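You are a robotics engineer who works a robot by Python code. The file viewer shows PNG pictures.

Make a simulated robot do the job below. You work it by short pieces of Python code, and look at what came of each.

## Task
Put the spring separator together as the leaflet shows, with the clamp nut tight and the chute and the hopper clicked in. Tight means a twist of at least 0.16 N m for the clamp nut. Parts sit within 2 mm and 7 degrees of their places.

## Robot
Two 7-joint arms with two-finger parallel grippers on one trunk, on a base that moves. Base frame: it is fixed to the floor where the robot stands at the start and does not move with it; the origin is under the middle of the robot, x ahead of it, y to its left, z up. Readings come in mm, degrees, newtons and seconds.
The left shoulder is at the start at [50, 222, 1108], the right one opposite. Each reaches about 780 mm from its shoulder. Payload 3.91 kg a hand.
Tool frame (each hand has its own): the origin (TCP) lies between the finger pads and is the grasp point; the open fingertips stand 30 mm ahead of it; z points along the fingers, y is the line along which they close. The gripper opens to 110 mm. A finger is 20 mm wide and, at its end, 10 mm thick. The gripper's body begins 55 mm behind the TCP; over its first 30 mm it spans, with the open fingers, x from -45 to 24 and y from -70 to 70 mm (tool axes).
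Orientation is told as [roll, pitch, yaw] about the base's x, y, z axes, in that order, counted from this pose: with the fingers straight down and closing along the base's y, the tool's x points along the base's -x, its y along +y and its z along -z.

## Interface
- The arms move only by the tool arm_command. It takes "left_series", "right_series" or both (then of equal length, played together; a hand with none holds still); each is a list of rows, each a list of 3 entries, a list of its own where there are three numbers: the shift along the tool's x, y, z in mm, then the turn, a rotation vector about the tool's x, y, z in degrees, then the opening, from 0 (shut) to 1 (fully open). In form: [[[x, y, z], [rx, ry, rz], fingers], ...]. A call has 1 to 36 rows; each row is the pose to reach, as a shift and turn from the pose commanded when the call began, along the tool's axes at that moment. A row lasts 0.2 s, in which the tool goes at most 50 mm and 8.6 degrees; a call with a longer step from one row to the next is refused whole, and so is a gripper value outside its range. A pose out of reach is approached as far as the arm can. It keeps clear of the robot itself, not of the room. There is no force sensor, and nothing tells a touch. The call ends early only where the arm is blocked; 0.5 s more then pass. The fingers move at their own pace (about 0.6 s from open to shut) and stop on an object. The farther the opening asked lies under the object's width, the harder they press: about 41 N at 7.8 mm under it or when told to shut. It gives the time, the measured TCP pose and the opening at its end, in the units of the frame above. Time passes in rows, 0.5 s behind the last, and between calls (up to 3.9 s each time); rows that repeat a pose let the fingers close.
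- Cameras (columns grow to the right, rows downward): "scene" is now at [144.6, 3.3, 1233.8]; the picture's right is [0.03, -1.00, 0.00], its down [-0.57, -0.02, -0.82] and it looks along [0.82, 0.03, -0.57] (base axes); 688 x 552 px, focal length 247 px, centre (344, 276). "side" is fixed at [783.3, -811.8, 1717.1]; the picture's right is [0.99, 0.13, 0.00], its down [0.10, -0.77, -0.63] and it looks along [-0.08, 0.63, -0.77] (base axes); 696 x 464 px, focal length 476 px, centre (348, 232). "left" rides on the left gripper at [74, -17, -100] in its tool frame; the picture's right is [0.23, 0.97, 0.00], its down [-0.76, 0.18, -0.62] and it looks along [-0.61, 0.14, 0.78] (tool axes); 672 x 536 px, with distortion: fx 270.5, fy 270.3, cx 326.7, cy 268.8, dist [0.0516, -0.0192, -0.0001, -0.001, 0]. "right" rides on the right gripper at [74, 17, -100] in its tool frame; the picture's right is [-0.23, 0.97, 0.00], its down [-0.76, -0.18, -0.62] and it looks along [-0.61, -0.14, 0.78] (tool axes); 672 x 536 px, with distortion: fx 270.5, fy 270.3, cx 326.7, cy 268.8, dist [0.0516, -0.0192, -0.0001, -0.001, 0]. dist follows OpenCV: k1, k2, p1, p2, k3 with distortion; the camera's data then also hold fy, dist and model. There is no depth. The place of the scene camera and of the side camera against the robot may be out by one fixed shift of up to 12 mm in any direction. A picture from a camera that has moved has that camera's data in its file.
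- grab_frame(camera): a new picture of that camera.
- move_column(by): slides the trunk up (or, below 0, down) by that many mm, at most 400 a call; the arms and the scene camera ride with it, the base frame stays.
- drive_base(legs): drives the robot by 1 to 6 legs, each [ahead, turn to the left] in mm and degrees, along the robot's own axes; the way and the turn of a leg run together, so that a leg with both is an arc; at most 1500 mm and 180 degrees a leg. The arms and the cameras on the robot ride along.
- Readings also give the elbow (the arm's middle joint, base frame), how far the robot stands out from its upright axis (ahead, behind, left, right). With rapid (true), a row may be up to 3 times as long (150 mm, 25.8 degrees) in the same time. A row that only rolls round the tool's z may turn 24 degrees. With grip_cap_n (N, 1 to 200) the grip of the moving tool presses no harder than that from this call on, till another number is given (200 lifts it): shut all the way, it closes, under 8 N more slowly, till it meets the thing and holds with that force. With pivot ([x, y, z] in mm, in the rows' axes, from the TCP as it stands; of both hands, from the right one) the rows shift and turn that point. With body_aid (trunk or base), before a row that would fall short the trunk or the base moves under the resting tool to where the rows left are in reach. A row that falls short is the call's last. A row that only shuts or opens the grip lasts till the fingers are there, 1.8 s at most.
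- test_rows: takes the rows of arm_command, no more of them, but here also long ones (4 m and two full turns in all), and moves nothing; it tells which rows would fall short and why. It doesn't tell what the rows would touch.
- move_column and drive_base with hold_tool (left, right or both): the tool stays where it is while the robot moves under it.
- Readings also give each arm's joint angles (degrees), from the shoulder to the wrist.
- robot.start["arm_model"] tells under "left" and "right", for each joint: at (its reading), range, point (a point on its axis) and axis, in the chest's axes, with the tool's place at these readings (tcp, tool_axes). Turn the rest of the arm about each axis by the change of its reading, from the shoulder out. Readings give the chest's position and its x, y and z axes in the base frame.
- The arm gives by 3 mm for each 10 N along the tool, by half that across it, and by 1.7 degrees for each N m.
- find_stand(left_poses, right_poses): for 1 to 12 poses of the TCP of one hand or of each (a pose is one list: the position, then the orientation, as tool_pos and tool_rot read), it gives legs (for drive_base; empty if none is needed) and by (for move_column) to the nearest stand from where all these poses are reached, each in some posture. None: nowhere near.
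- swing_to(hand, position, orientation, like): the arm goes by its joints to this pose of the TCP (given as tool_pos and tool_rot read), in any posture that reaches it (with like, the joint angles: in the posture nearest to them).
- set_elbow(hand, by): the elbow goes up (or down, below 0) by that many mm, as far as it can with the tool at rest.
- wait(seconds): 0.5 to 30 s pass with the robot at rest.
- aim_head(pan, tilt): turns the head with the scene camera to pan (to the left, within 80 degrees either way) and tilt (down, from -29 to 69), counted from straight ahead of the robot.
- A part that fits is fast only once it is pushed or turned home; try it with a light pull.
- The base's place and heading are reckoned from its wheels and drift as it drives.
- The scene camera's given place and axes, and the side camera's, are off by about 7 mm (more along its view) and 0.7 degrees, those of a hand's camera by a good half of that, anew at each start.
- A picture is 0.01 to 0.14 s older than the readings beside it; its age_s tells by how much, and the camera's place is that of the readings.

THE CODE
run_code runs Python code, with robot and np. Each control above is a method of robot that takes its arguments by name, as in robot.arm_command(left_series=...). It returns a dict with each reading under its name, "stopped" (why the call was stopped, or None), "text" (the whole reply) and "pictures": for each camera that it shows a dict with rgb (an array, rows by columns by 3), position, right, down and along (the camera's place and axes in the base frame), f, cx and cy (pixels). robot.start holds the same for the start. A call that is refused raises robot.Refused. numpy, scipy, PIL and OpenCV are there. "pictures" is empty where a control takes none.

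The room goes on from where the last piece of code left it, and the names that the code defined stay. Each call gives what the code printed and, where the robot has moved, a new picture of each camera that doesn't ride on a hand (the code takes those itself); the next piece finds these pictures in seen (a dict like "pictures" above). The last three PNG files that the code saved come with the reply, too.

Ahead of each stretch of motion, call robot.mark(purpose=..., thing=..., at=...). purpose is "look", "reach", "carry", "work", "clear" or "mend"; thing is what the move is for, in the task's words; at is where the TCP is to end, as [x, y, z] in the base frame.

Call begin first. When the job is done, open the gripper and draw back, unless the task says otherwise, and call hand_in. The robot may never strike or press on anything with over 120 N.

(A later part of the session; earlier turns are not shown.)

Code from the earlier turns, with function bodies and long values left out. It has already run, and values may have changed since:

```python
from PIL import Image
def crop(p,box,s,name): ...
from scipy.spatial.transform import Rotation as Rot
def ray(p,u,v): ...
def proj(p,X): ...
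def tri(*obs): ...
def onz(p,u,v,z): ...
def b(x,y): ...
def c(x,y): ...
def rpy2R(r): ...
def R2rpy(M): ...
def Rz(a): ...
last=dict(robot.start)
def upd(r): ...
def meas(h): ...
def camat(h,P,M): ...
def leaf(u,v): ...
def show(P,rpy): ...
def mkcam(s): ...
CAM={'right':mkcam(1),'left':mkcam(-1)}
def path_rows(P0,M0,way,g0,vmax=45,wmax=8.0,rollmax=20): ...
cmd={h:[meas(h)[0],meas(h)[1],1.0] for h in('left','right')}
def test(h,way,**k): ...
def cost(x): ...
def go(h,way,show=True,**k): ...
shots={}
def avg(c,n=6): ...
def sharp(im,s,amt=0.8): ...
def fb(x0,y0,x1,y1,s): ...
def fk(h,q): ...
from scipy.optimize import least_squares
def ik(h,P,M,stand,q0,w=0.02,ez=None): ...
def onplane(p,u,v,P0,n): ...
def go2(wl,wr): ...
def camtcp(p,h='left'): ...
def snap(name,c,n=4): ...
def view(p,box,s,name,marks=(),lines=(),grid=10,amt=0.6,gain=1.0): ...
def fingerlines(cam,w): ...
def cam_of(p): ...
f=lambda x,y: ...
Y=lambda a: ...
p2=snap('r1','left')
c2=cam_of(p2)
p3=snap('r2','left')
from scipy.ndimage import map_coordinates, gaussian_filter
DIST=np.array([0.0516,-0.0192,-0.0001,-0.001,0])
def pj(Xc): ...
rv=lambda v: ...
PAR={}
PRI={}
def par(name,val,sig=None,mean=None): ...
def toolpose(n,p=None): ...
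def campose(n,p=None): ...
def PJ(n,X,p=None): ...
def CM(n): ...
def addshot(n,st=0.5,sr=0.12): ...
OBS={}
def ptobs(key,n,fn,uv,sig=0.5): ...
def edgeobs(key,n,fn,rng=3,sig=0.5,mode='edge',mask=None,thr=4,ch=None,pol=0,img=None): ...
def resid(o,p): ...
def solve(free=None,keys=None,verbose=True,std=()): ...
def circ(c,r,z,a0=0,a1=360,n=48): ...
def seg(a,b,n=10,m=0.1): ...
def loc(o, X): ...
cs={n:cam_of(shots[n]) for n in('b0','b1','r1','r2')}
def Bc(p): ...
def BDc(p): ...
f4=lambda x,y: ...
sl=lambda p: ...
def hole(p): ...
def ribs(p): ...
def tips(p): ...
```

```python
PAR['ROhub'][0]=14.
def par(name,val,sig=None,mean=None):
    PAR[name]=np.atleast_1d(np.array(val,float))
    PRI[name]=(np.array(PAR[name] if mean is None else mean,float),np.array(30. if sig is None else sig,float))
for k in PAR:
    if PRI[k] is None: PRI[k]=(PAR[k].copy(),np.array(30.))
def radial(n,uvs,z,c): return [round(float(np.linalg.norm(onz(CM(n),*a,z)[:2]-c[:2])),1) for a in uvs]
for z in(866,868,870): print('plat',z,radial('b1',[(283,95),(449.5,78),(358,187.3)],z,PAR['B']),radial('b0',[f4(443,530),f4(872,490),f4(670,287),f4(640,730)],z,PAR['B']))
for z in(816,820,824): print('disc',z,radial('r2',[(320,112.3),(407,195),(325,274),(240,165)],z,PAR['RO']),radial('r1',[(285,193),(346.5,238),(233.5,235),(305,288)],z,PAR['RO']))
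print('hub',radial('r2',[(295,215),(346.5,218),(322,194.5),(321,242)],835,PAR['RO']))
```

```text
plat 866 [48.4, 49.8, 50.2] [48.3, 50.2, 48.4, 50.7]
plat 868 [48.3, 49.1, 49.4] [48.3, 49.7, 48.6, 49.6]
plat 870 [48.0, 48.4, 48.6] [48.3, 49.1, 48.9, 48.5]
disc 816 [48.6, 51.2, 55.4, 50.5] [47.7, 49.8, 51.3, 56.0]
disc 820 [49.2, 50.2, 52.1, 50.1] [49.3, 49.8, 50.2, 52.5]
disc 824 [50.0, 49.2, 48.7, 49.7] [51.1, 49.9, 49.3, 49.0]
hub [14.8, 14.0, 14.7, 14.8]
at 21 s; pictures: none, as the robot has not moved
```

```python
par('plat',[48.5,870.]);par('ROdisc',[49.6,823.]);par('boss',[13.,870.5])
def fingmask(u,v):  # free part of the picture with the fingers fully open
    if v>288+(u-100)*0.148-4: return False
    if u<224 and v>178+max(0,(195-u))*0.6: return False
    if u>409 and v>228+max(0,u-450)*0.8: return False
    return True
def base_edges(n,mask=fingmask,which=(0,1,2,3)):
    for i in which: edgeobs(f'Be{i}{n}',n,lambda p,i=i:seg(Bc(p)[i],Bc(p)[(i+1)%4],14),rng=2,sig=0.35,mask=mask,ch=[-1,1,0] if i in(1,2) else None,thr=2)
for it in range(2):
    base_edges('b0',which=(1,2,3));base_edges('b1',which=(1,2,3))
    for n in('b0','b1'):
        edgeobs('pl'+n,n,lambda p:circ(p['B'],*p['plat']),rng=2,sig=0.3,mask=fingmask,pol=0)
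    edgeobs('bo1','b1',lambda p:circ(p['B'],*p['boss']),rng=2.5,sig=0.3,mode='dark',thr=1)
    edgeobs('bo0','b0',lambda p:circ(p['B'],*p['boss']),rng=2.0,sig=0.4,mode='dark',thr=1)
    for n in('r1','r2'):
        for j,a in enumerate((0,90,180,270)):
            edgeobs(f'rd{j}{n}',n,lambda p,a=a:circ(p['RO'],*p['ROdisc'],p['RO'][2]+a+15,p['RO'][2]+a+75,8),rng=2.5,sig=0.5,mask=fingmask)
        edgeobs('rh'+n,n,lambda p:circ(p['RO'],*p['ROhub'],n=30),rng=2,sig=0.4)
        for i in(0,1,3): edgeobs(f'bde{i}{n}',n,lambda p,i=i:seg(BDc(p)[i],BDc(p)[(i+1)%4],24,0.03),rng=2.5,sig=0.5,mask=fingmask,thr=3)
    solve(verbose=(it==1))
def rotor_lines(n,o=None,dz=0):
    o=PAR['RO'] if o is None else o
    h=hole(PAR);return [PJ(n,circ(o,*PAR['ROdisc'])),PJ(n,circ(o,*PAR['ROhub'])),PJ(n,np.vstack([h,h[:1]]))]
view(shots['r2'],(220,95,420,295),5,'a.png',lines=rotor_lines('r2'),grid=20)
view(shots['b1'],(220,0,470,220),5,'b.png',lines=[PJ('b1',circ(PAR['B'],*PAR['plat'])),PJ('b1',circ(PAR['B'],*PAR['boss'])),PJ('b1',seg(Bc(PAR)[2],Bc(PAR)[3],10,0)),PJ('b1',loc(PAR['B'],[[-5.5,-5.5,882],[-5.5,5.5,882],[5.5,5.5,882],[5.5,-5.5,882],[-5.5,-5.5,882]]))],grid=20)
```

```text
ct [-2.17 -0.05  1.72] +- [0.8  0.44 1.35]
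  cr [-0.2   0.14 -0.24] +- [0.12 0.11 0.16]
  d_b0 [ 0.37 -0.45  0.21 -0.11 -0.07  0.03] +- [0.44 0.41 0.45 0.1  0.1  0.1 ]
  d_b1 [-0.31  0.67 -0.05  0.05  0.01 -0.04] +- [0.43 0.39 0.44 0.1  0.1  0.1 ]
  d_r1 [-0.28 -0.1  -0.3   0.01  0.13  0.04] +- [0.38 0.37 0.41 0.1  0.1  0.1 ]
  d_r2 [ 0.23 -0.12  0.14  0.02 -0.   -0.03] +- [0.44 0.39 0.38 0.1  0.1  0.1 ]
  B [547.99 138.38  22.59] +- [0.92 0.58 0.19]
  Bz [861.18] +- [2.43]
  Bext [-64.06  64.82  64.81 -94.64] +- [0.64 0.65 0.6  0.82]
  plat [ 49.32 866.94] +- [0.42 2.34]
  studz [895.57] +- [2.27]
  slot [  9.62 -62.62] +- [0.24 0.59]
  BD [687.45 241.92   7.69] +- [0.76 0.76 0.19]
  BDz [809.77] +- [1.54]
  BDext [ 221.97 -300.88] +- [1.17 1.57]
  RO [837.99 188.8   35.14] +- [0.84 0.72 0.28]
  ROhub [ 14.7  833.43] +- [0.13 1.58]
  ROdisc [ 50.12 821.23] +- [0.32 1.62]
  ROhole [6.23] +- [0.12]
  ROrib [ 48.4 829. ] +- [0.36 1.62]
  fing [55.46  9.49 29.98] +- [0.56 0.22 0.3 ]
  boss [ 13.78 868.67] +- [0.14 2.37]
{'Bc0': (4, 0.57), 'Bc1': (2, 0.37), 'st0': (1, 0.11), 'st1': (1, 0.33), 'sl0': (2, 0.23), 'sl1': (2, 0.44), 'bd0': (1, 0.13), 'bd1': (1, 0.5), 'bd2': (2, 0.42), 'bd3': (2, 0.53), 'h1': (4, 0.43), 'h2': (4, 0.46), 'rb1': (4, 0.46), 'rb2': (4, 0.31), 'tips': (4, 0.29), 'Be1b0': (14, 0.09), 'Be2b0': (14, 0.11), 'Be3b0': (14, 0.13), 'Be1b1': (12, 0.1), 'Be2b1': (14, 0.09), 'Be3b1': (14, 0.12), 'plb0': (48, 0.58), 'plb1': (41, 0.38), 'bo1': (48, 0.2), 'bo0': (40, 0.37), 'rd0r1': (8, 0.12), 'rd1r1': (8, 0.25), 'rd2r1': (8, 0.28), 'rd3r1': (8, 0.76), 'rhr1': (27, 0.37), 'bde0r1': (24, 0.08), 'bde1r1': (13, 0.68), 'bde3r1': (11, 0.19), 'rd0r2': (8, 0.13), 'rd1r2': (8, 0.13), 'rd2r2': (8, 0.2), 'rd3r2': (8, 0.15), 'rhr2': (28, 0.48), 'bde0r2': (21, 0.09), 'bde1r2': (14, 0.11), 'bde3r2': (3, 0.0)}
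at 21 s; pictures: a.png, b.png
```

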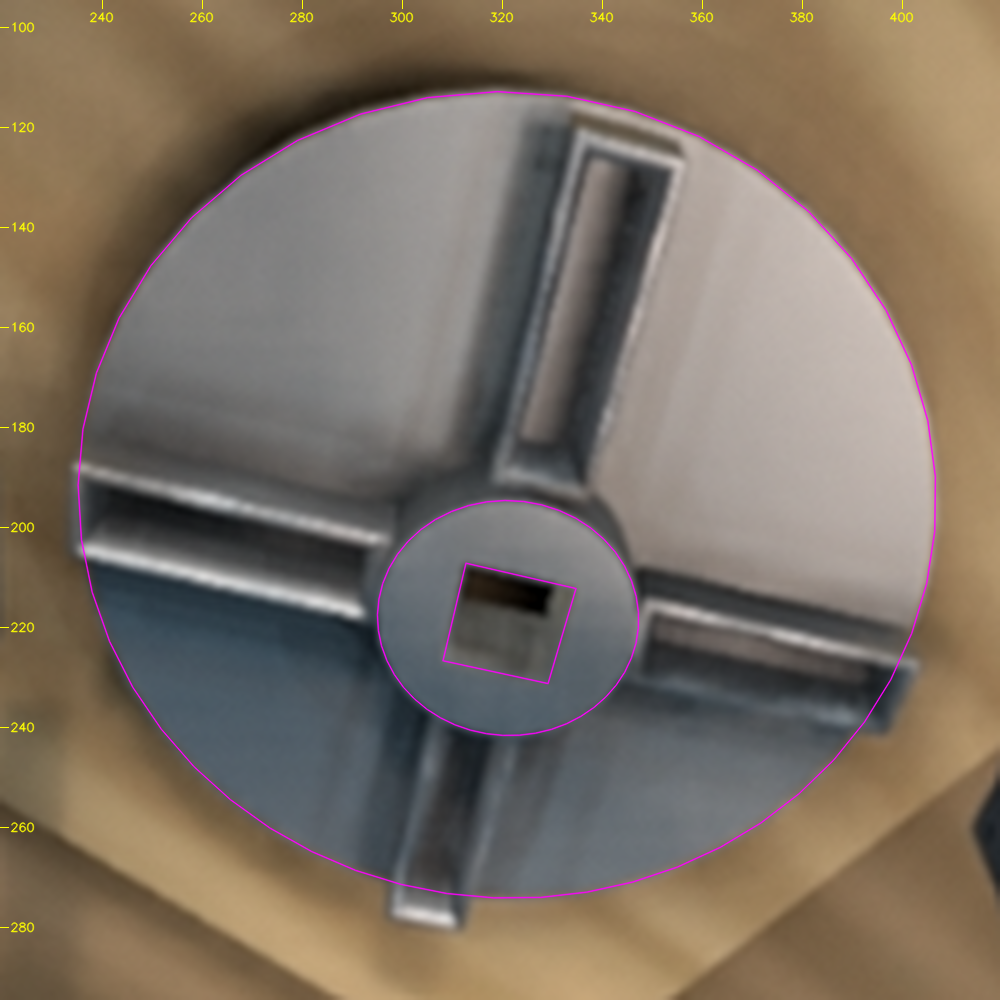

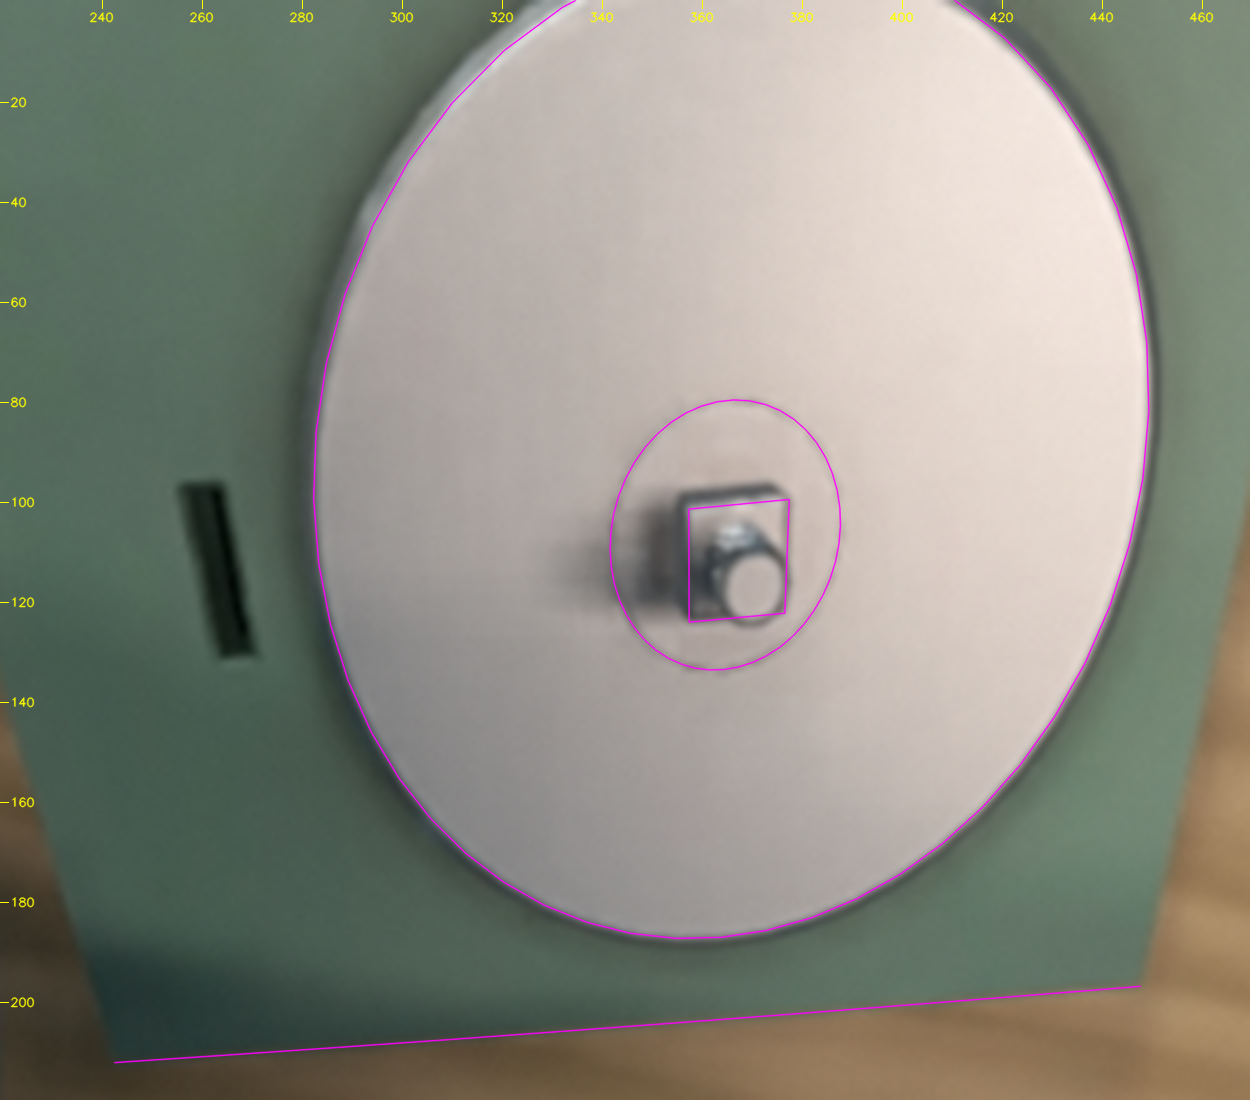

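```python
go('left',[([838,188.8,847.5],Y(35.1),1,15)]);p=snap('r3','left');addshot('r3')
def rotor_edges(n,o=lambda p:p['RO'],dz=lambda p:0,mask=fingmask,rng=2.5):
    for j,a in enumerate((0,90,180,270)):
        edgeobs(f'rd{j}{n}',n,lambda p,a=a:circ(o(p),p['ROdisc'][0],p['ROdisc'][1]+dz(p),o(p)[2]+a+18,o(p)[2]+a+72,8),rng=rng,sig=0.5,mask=mask)
    edgeobs('rh'+n,n,lambda p:circ(o(p),p['ROhub'][0],p['ROhub'][1]+dz(p),n=30),rng=rng,sig=0.4,mask=mask)
    for i in range(4):
        def fn(p,i=i):
            a=p['ROhole'][0];z=p['ROhub'][1]+dz(p);h=loc(o(p),[[-a,-a,z],[-a,a,z],[a,a,z],[a,-a,z]]);return seg(h[i],h[(i+1)%4],5,0.2)
        edgeobs(f'rq{i}{n}',n,fn,rng=rng,sig=0.5,mask=mask,thr=2)
for it in range(2):
    rotor_edges('r3');solve(verbose=('ct','cr','d_r3','RO','ROhub','ROdisc','BDz','ROrib','B','Bz') if it else False)
view(shots['r3'],(190,120,450,340),5,'a.png',lines=rotor_lines('r3'),grid=20)
```

```text
left t 21.9 pos [836.4 188.3 846.8] err [-1.6 -0.5 -0.7] rot [0.2, -0.1, 35.4] rerr [0.22 0.03 0.3 ] w 110.2 q [71.6, 62.4, -73.6, 48.4, 83.5, -84.4, 25.5] elbow [560.1, 119.6, 1067.0]
  ct [-2.16  0.08  1.74] +- [0.8  0.41 1.34]
  cr [-0.18  0.14 -0.19] +- [0.1  0.11 0.16]
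  B [547.98 138.36  22.55] +- [0.92 0.58 0.19]
  Bz [861.12] +- [2.43]
  BDz [809.48] +- [1.47]
  RO [838.11 188.51  35.07] +- [0.73 0.66 0.28]
  ROhub [ 14.75 833.26] +- [0.11 1.48]
  ROdisc [ 50.17 820.81] +- [0.29 1.51]
  ROrib [ 48.43 828.71] +- [0.33 1.53]
  d_r3 [-0.02  0.57  0.3   0.04 -0.05  0.  ] +- [0.34 0.31 0.34 0.11 0.11 0.12]
at 22 s; pictures: scene, side, a.png
```

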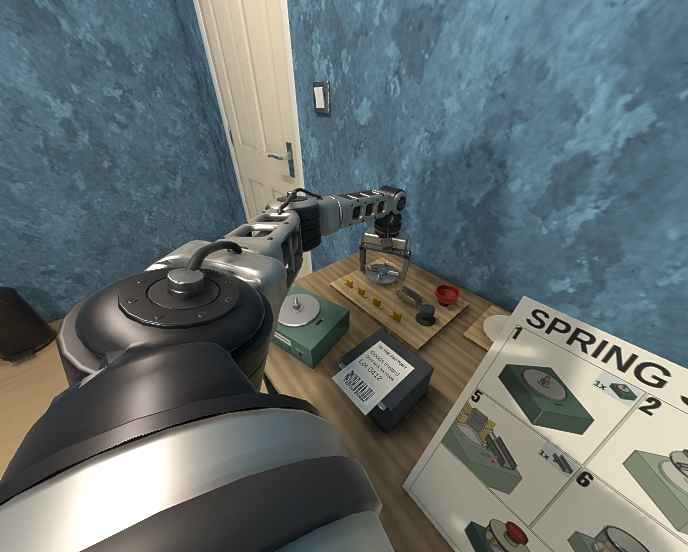

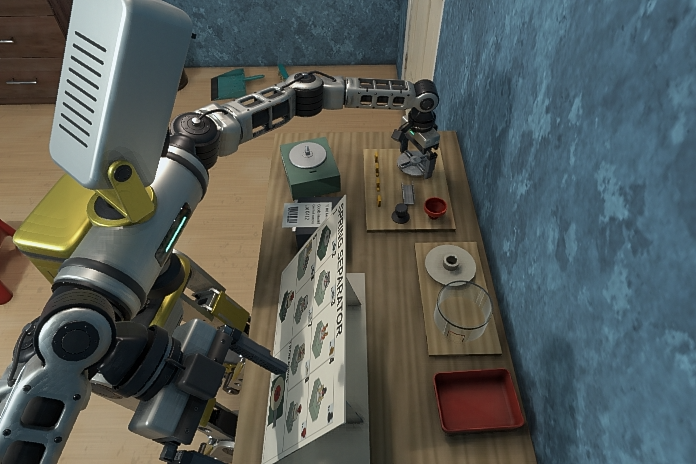

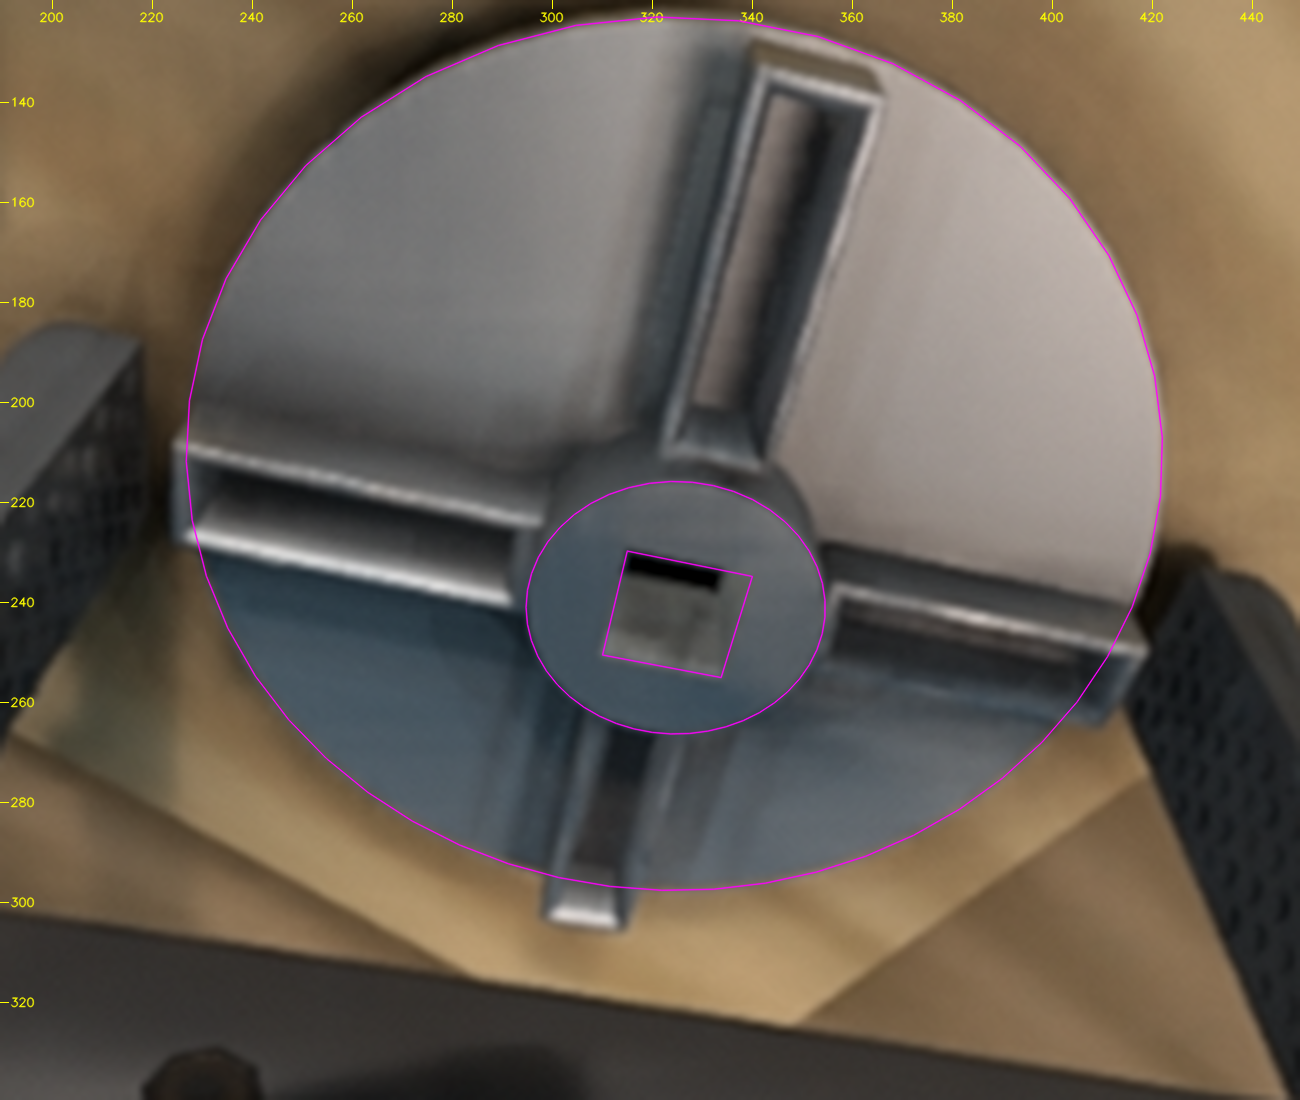

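```python
g=0.82
go('left',[(cmd['left'][0],cmd['left'][1],g)]);p=snap('r4','left')
if 94<last['left_gripper_width']<101:
    robot.mark(purpose='carry',thing='rotor',at=[548,138.4,898])
    go('left',[([836,188,880],Y(35.1),g,17),([800,182,915],Y(33),g,30),([700,165,942],Y(28),g),([590,146,945],Y(23),g),([548,138.4,938],Y(22.55),g,22)])
    p=snap('r5','left')
    view(p,(120,0,560,345),3,'a.png',grid=20)
```

```text
left t 22.6 pos [836.1 188.5 847. ] err [-1.9 -0.3 -0.5] rot [0.1, -0.2, 35.4] rerr [ 0.2  -0.11  0.3 ] w 97.9 q [71.6, 62.4, -73.6, 48.4, 83.5, -84.4, 25.5] elbow [560.1, 119.6, 1067.0]
left t 25.5 pos [548.4 139.6 938.5] err [0.4 1.2 0.5] rot [0.0, -0.1, 22.9] rerr [ 0.04 -0.09  0.35] w 97.9 q [79.8, 125.0, -81.1, 125.0, 95.0, -87.1, 28.2] elbow [261.4, 147.4, 1143.5]
at 25 s; pictures: scene, side, a.png
```

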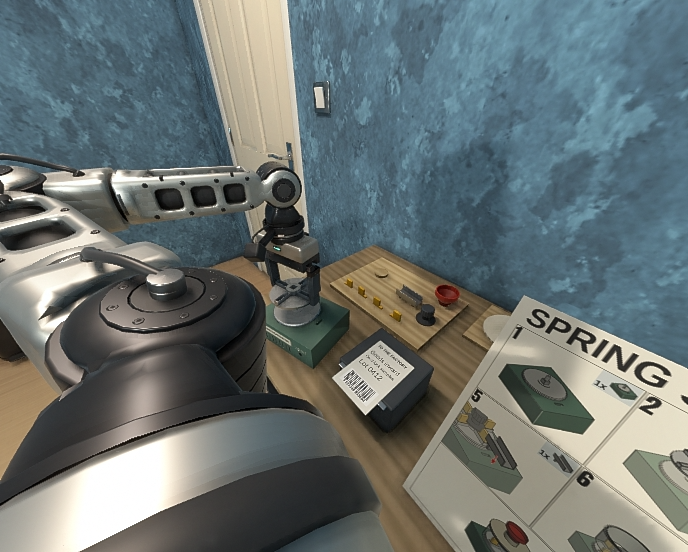

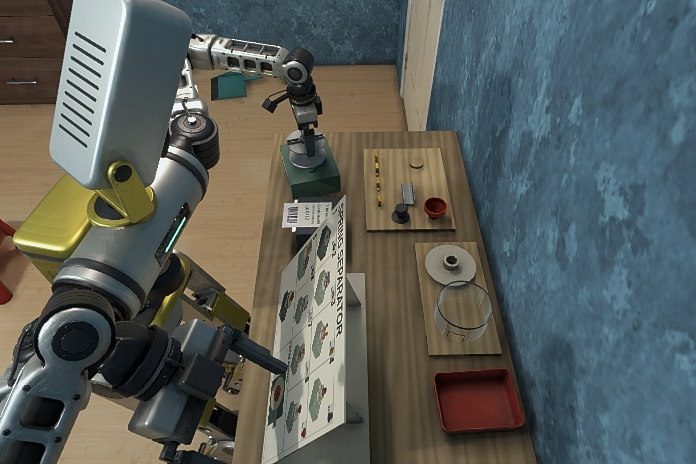

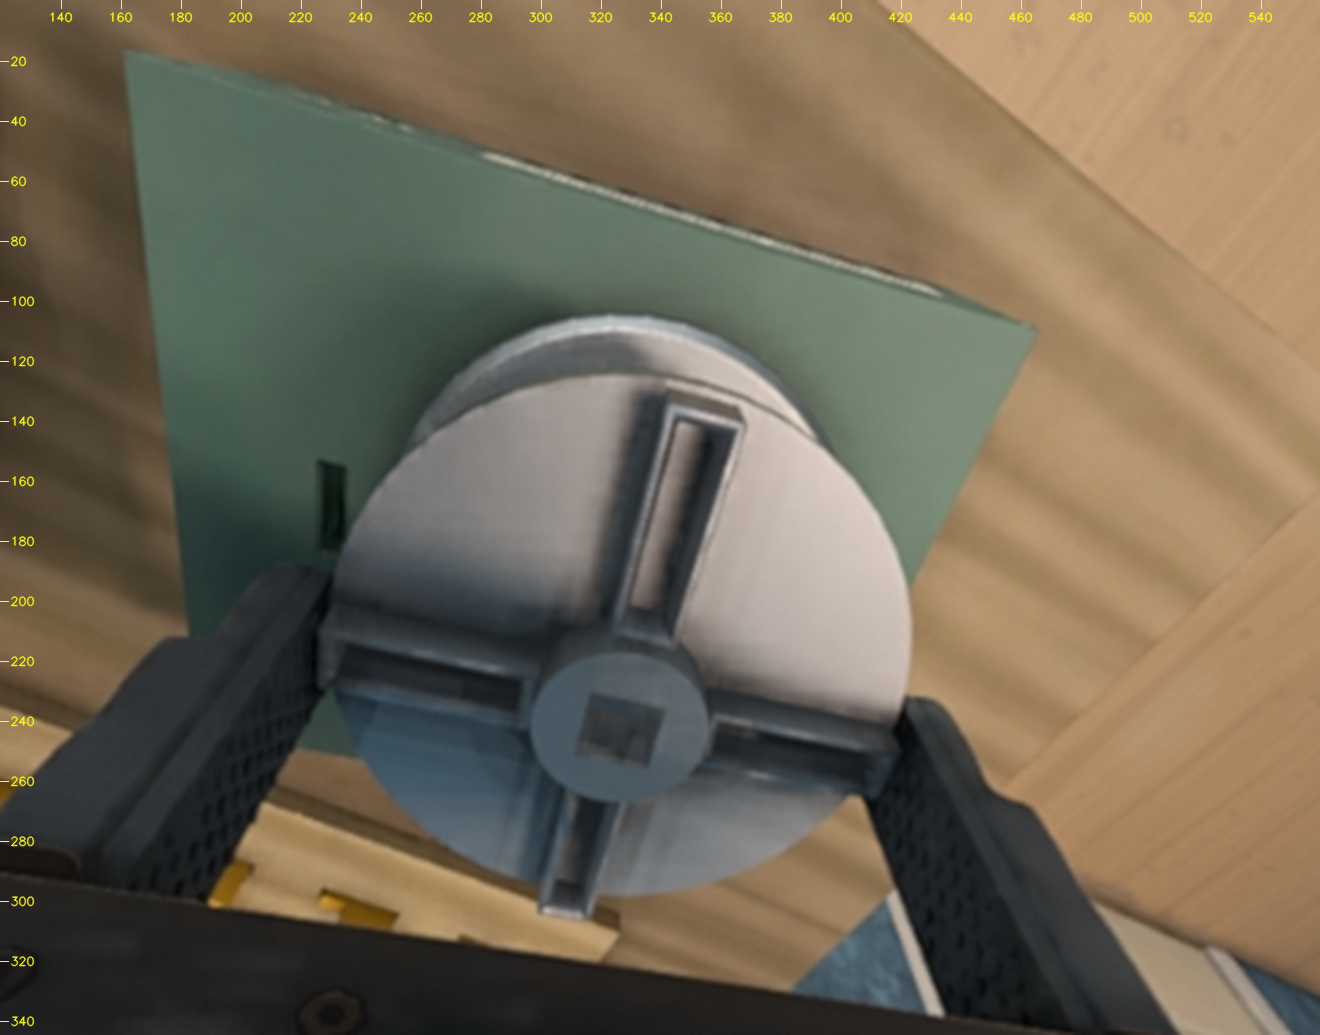

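```python
addshot('r5',0.7,0.15)
par('RO5',[548,138.4,22.5]);par('RO5z',[90.5],1.0)
def rmask(u,v): return fingmask(u,v) and not(u<232 and v>183) and not(u>405 and v>228)
notrotor=lambda u,v: rmask(u,v) and ((u-326)/103)**2+((v-211)/92)**2>1 and v<290
for it in range(3):
    rotor_edges('r5',lambda p:p['RO5'],lambda p:p['RO5z'][0],mask=rmask,rng=3)
    base_edges('r5',mask=notrotor,which=(1,3))
    ptobs('Bc5','r5',lambda p:Bc(p)[:2],[(161.2,17.3),(465.7,109.7)],0.7)
    ptobs('sl5','r5',sl,[(230.3,153.6),(232,183.3)],0.6)
    edgeobs('plr5','r5',lambda p:circ(p['B'],*p['plat'],160,245,12),rng=2,sig=0.7,mask=notrotor)
    solve(verbose=('ct','cr','d_r5','RO5','RO5z','B','Bz','plat','boss','studz','Bext') if it==2 else False)
def rotor_lines(n,o,dz):
    a=PAR['ROhole'][0];z=PAR['ROhub'][1]+dz;h=loc(o,[[-a,-a,z],[-a,a,z],[a,a,z],[a,-a,z],[-a,-a,z]])
    r,z2=PAR['ROrib'];z2+=dz
    return [PJ(n,circ(o,PAR['ROdisc'][0],PAR['ROdisc'][1]+dz)),PJ(n,circ(o,PAR['ROhub'][0],z)),PJ(n,h),PJ(n,loc(o,[[-r,0,z2],[r,0,z2]])),PJ(n,loc(o,[[0,-r,z2],[0,r,z2]]))]
def base_lines(n): return [(PJ(n,seg(Bc(PAR)[i],Bc(PAR)[(i+1)%4],10,0)),(0,255,255)) for i in range(4)]+[(PJ(n,circ(PAR['B'],*PAR['plat'])),(0,255,255))]
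view(shots['r5'],(150,0,480,320),4,'a.png',lines=rotor_lines('r5',PAR['RO5'],PAR['RO5z'][0])+base_lines('r5'),grid=20,gain=1.2)
print({k:(len(OBS[k]['uv']),round(float(np.sqrt(np.mean(resid(OBS[k],PAR)**2))),2)) for k in OBS if OBS[k]['n']=='r5'})
```

```text
ct [-1.95  0.11  1.6 ] +- [0.75 0.39 1.27]
  cr [-0.16  0.09 -0.19] +- [0.1  0.1  0.16]
  B [548.03 138.47  22.49] +- [0.83 0.54 0.18]
  Bz [859.8] +- [2.02]
  Bext [-64.34  65.43  65.25 -95.17] +- [0.5  0.52 0.5  0.68]
  plat [ 49.29 866.86] +- [0.36 2.  ]
  studz [895.2] +- [1.99]
  boss [ 13.8  868.27] +- [0.12 2.04]
  d_r5 [-0.03 -0.17  0.47 -0.03 -0.02  0.15] +- [0.4  0.44 0.43 0.12 0.12 0.11]
  RO5 [547.83 138.23  20.72] +- [0.78 0.53 1.23]
  RO5z [90.44] +- [0.5]
{'rd0r5': (8, 0.15), 'rd1r5': (8, 0.8), 'rd2r5': (8, 0.33), 'rd3r5': (7, 0.13), 'rhr5': (26, 0.5), 'rq0r5': (5, 0.1), 'rq1r5': (5, 0.28), 'rq2r5': (5, 1.95), 'rq3r5': (5, 0.42), 'Be1r5': (5, 0.14), 'Be3r5': (9, 0.11), 'Bc5': (2, 0.29), 'sl5': (2, 0.95), 'plr5': (10, 0.85)}
at 25 s; pictures: a.png
```

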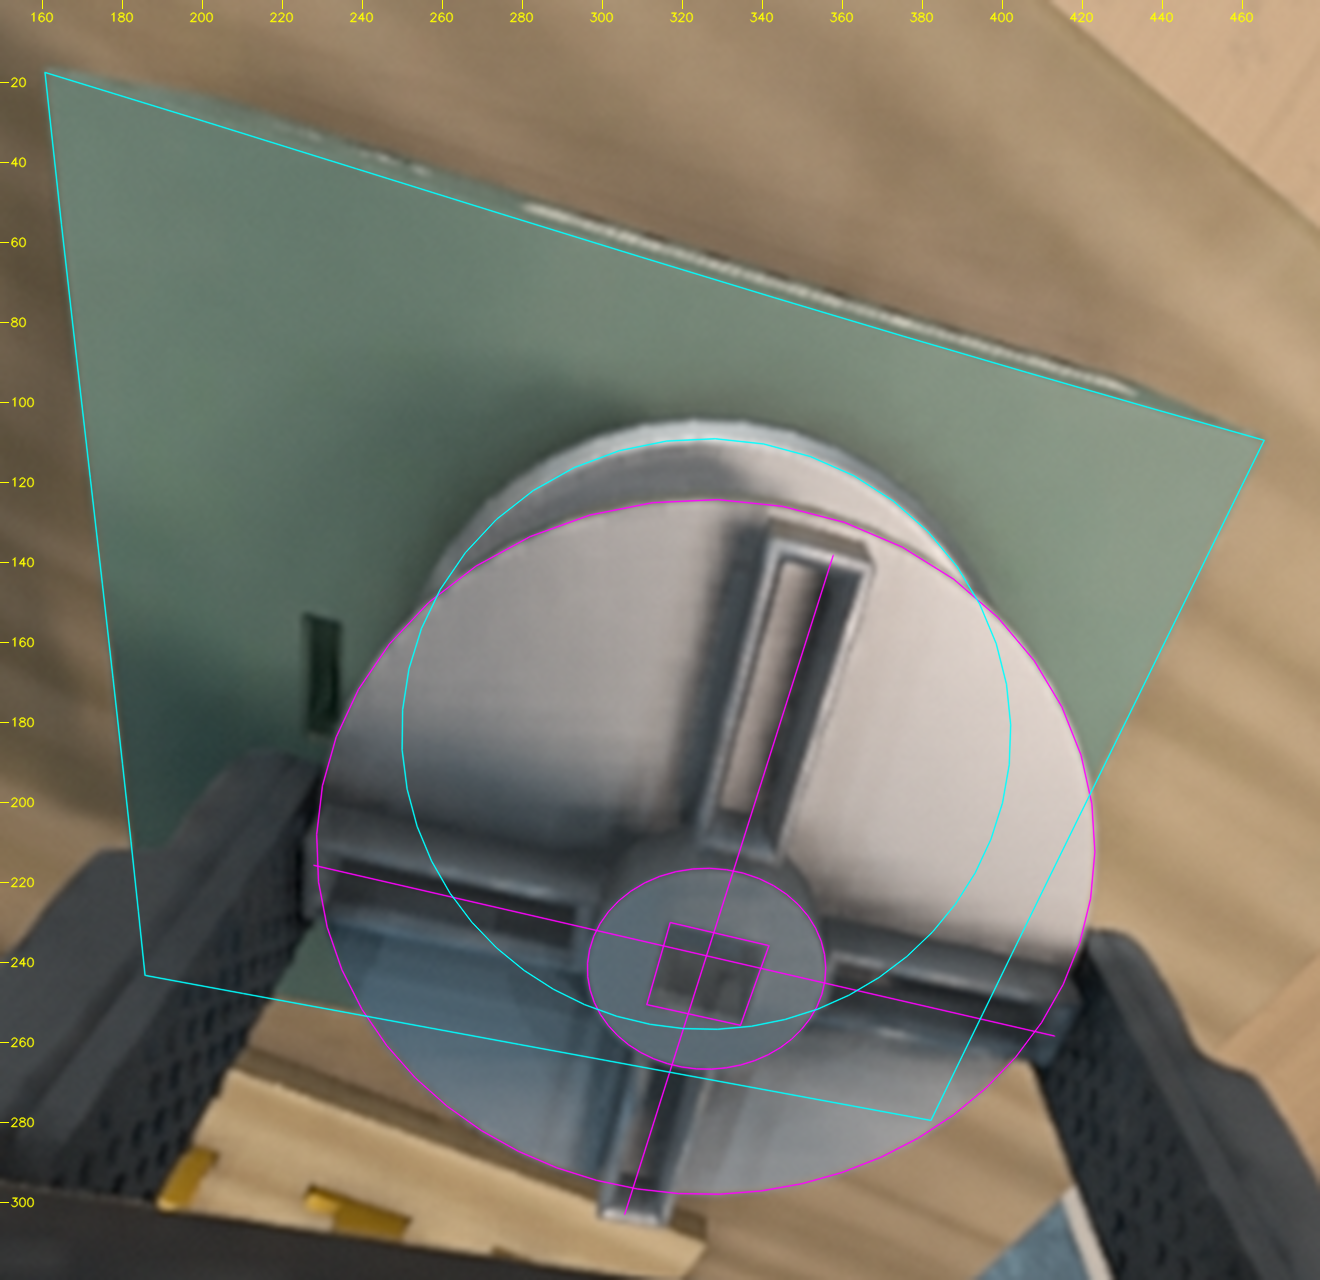

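```python
go('left',[([548.2,138.6,916],Y(22.5),g,11),([548.2,138.6,905],Y(22.5),g,4)])
p=snap('r6','left');addshot('r6',0.7,0.15)
view(p,(150,0,480,320),4,'a.png',lines=rotor_lines('r6',[548.1,138.5,22.5],90.44-33)+base_lines('r6'),grid=20,gain=1.2)
```

```text
left t 27.2 pos [547.9 139.1 905.1] err [-0.3  0.5  0.1] rot [0.0, -0.1, 22.4] rerr [ 0.04 -0.09 -0.1 ] w 97.9 q [78.3, 124.6, -86.5, 125.0, 91.8, -81.1, 28.0] elbow [262.0, 144.2, 1138.4]
at 27 s; pictures: scene, side, a.png
```

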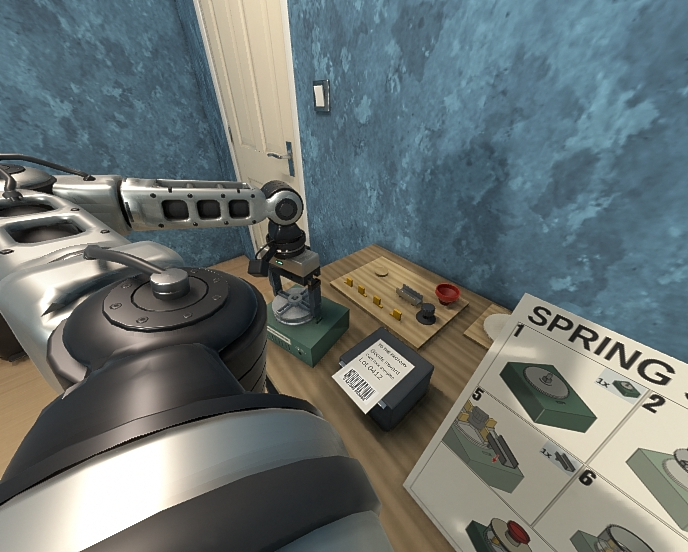

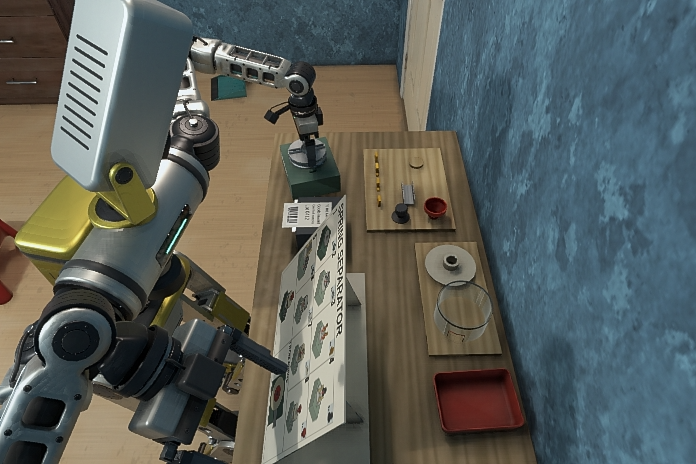

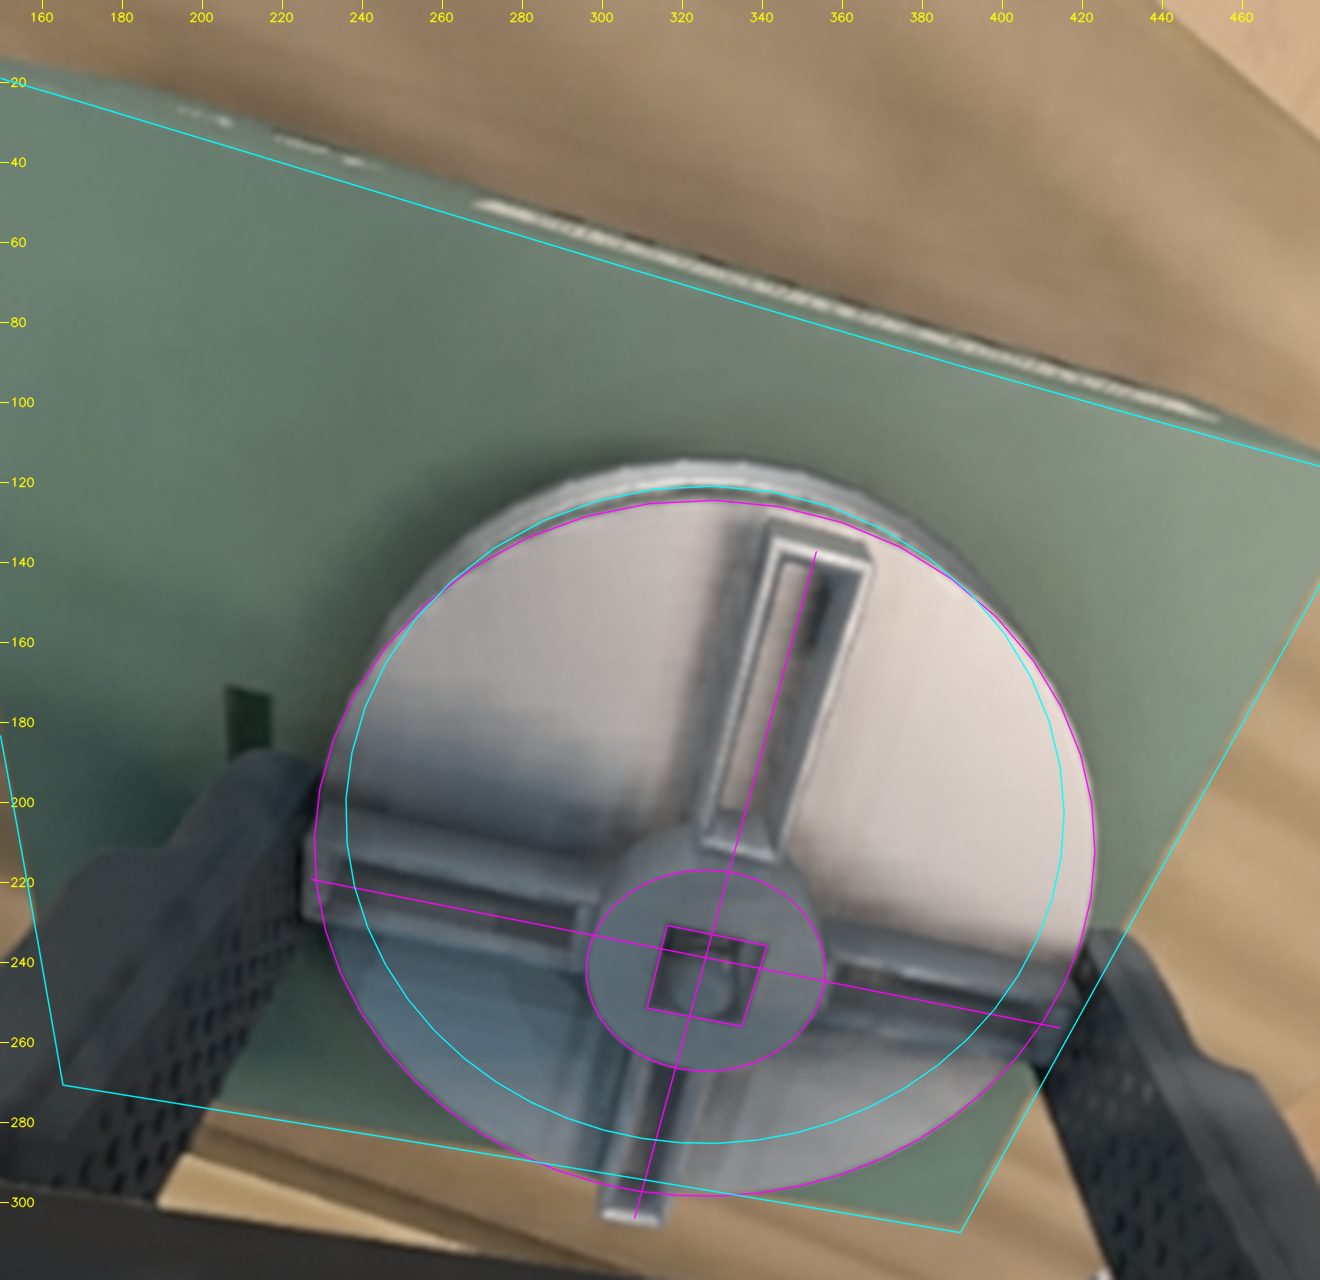

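```python
def fitshot(n,mask,which=(1,2,3),it=2,rng=3):
    for k in range(it):
        for i in which: edgeobs(f'Be{i}{n}',n,lambda p,i=i:seg(Bc(p)[i],Bc(p)[(i+1)%4],30,0.03),rng=rng,sig=0.35,mask=mask,ch=[-1,1,0] if i in(1,2) else None,thr=2)
        keys=[k for k in OBS if OBS[k]['n']==n]
        solve(free=['d_'+n],keys=keys,verbose=False)
    print(n,PAR['d_'+n].round(2),{k:(len(OBS[k]['uv']),round(float(np.sqrt(np.mean(resid(OBS[k],PAR)**2))),2)) for k in keys})
m6=lambda u,v: rmask(u,v) and ((u-326)/103)**2+((v-211)/92)**2>1
fitshot('r6',m6)
robot.mark(purpose='work',thing='rotor',at=[548.2,138.6,896.5])
go('left',[([548.2,138.6,896.5],Y(22.5),g,3)])
p=snap('r7','left');addshot('r7',0.7,0.15);fitshot('r7',m6)
view(p,(150,0,480,320),4,'a.png',lines=rotor_lines('r7',[548.1,138.5,22.5],90.44-41.5+PAR['d_r7'][2]-.47)+base_lines('r7'),grid=20,gain=1.2)
```

```text
r6 [ 0.09  0.42  0.67  0.07 -0.14  0.01] {'Be1r6': (21, 0.15), 'Be2r6': (9, 0.06), 'Be3r6': (16, 0.18)}
left t 28.2 pos [549.2 139.7 896.9] err [1.  1.1 0.4] rot [0.0, -0.2, 22.5] rerr [ 0.08 -0.18 -0.  ] w 97.9 q [77.9, 124.1, -87.9, 124.8, 90.9, -79.5, 28.3] elbow [265.3, 147.6, 1139.3]
r7 [ 0.92  0.38  1.21  0.09 -0.2   0.03] {'Be1r7': (18, 0.13), 'Be2r7': (17, 0.1), 'Be3r7': (15, 0.15)}
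at 28 s; pictures: scene, side, a.png
```

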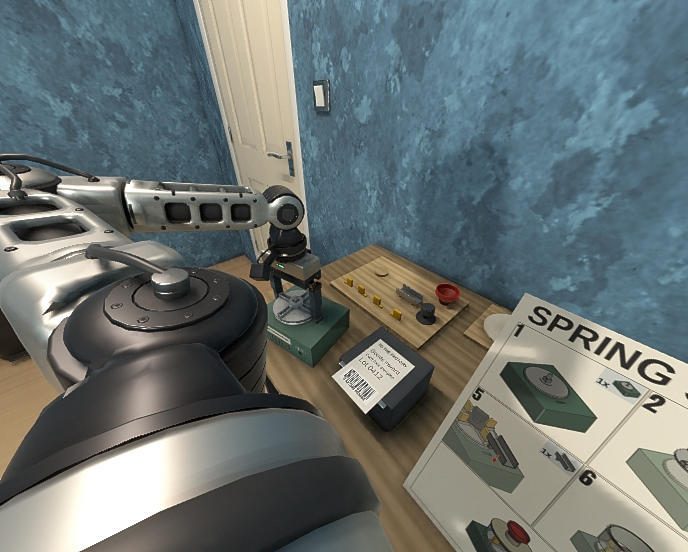

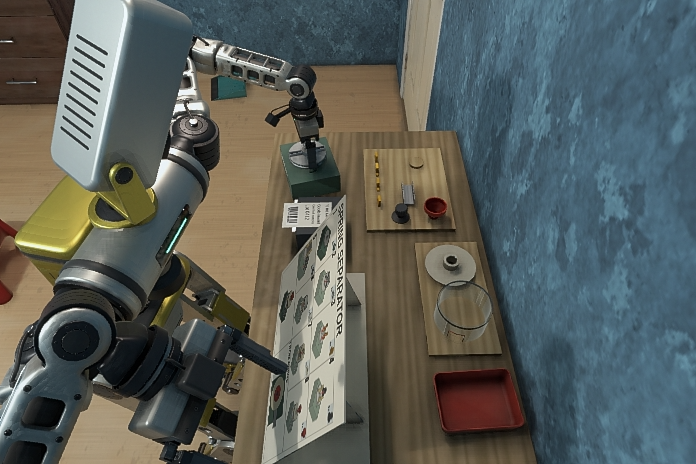

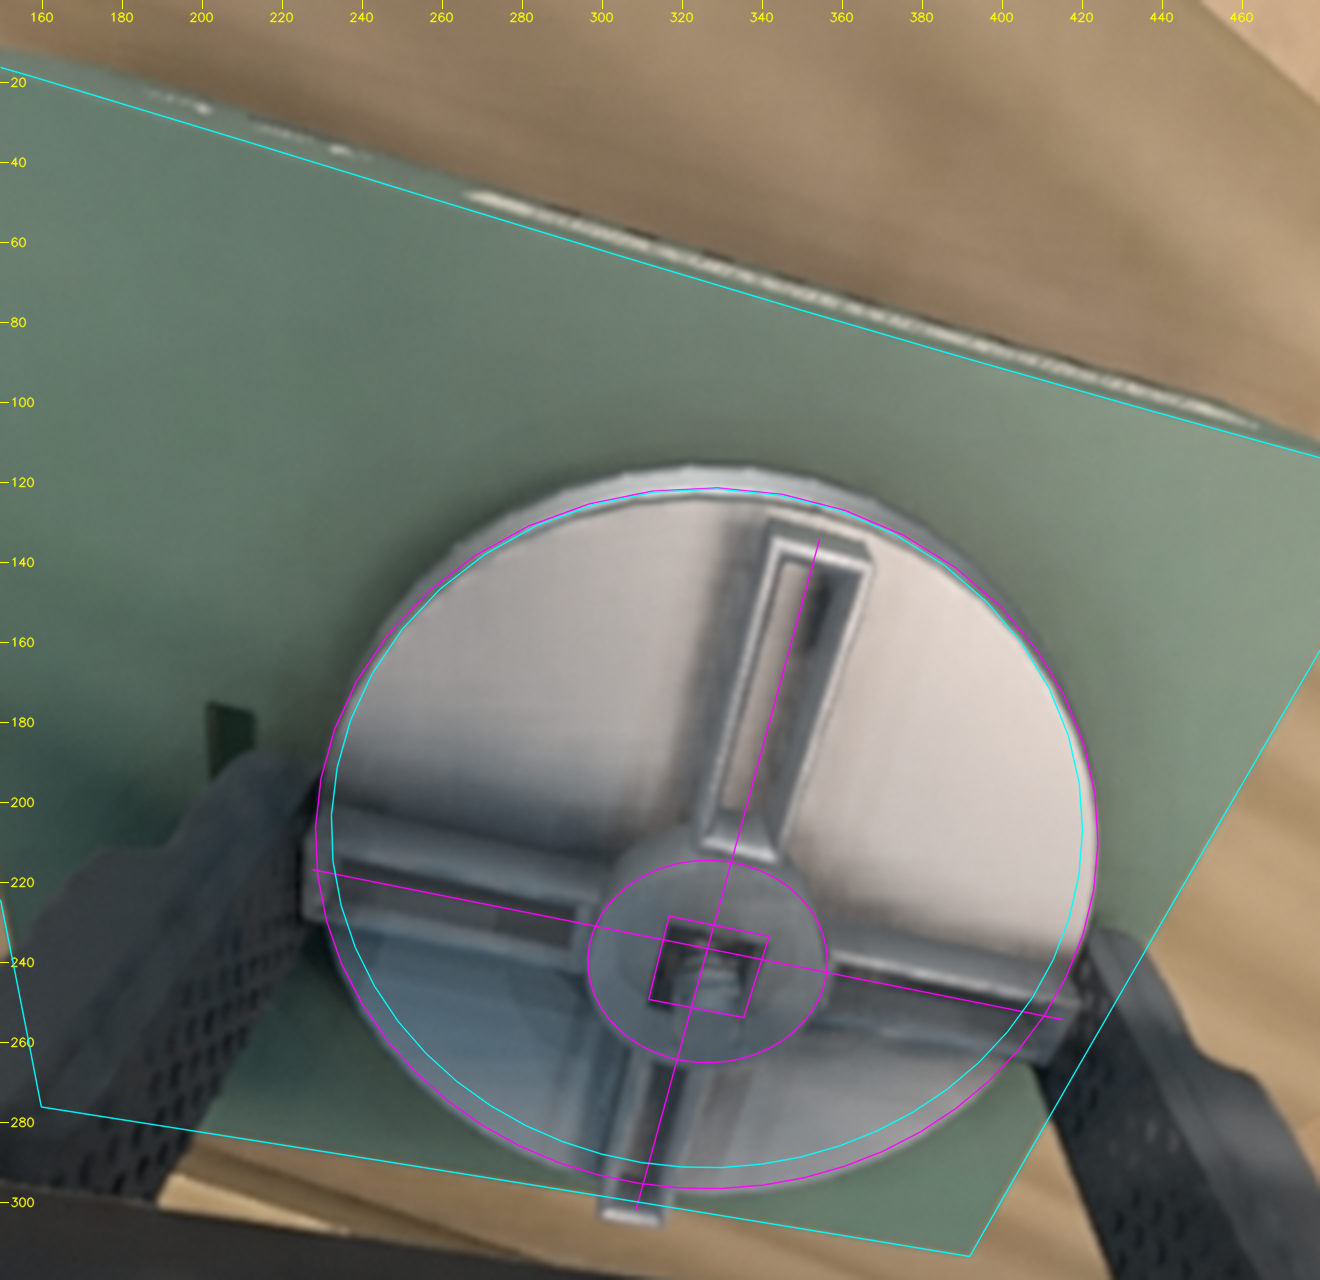

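```python
robot.mark(purpose='clear',thing='rotor',at=[560,138,945])
P=cmd['left'][0]
go('left',[(P,Y(22.5),1),(P+[0,0,20],Y(22.5),1,10),([562,140,942],Y(15),1,25)])
p=snap('r8','left');addshot('r8',0.7,0.15)
m8=lambda u,v: fingmask(u,v) and np.linalg.norm(onz(CM('r8'),u,v,872)[:2]-PAR['B'][:2])>54
fitshot('r8',m8)
view(p,(210,40,450,280),5,'a.png',lines=rotor_lines('r8',[548.1,138.5,22.5],50)+base_lines('r8'),grid=20,gain=1.1)
view(shots['r1'],(140,0,420,180),5,'b.png',grid=10,gain=1.2)
view(shots['b1'],(185,250,375,305),8,'c.png',grid=10,gain=1.2)
```

```text
left t 29.8 pos [562.6 141.5 942.3] err [0.6 1.5 0.3] rot [0.1, 0.0, 14.8] rerr [ 0.1   0.03 -0.2 ] w 110.2 q [80.9, 122.0, -80.6, 123.1, 94.8, -88.7, 21.4] elbow [271.9, 152.0, 1134.8]
r8 [-0.44 -0.64 -0.99 -0.04 -0.06  0.16] {'Be1r8': (26, 0.21), 'Be2r8': (27, 0.11), 'Be3r8': (19, 0.13)}
at 30 s; pictures: scene, side, a.png, b.png, c.png
```

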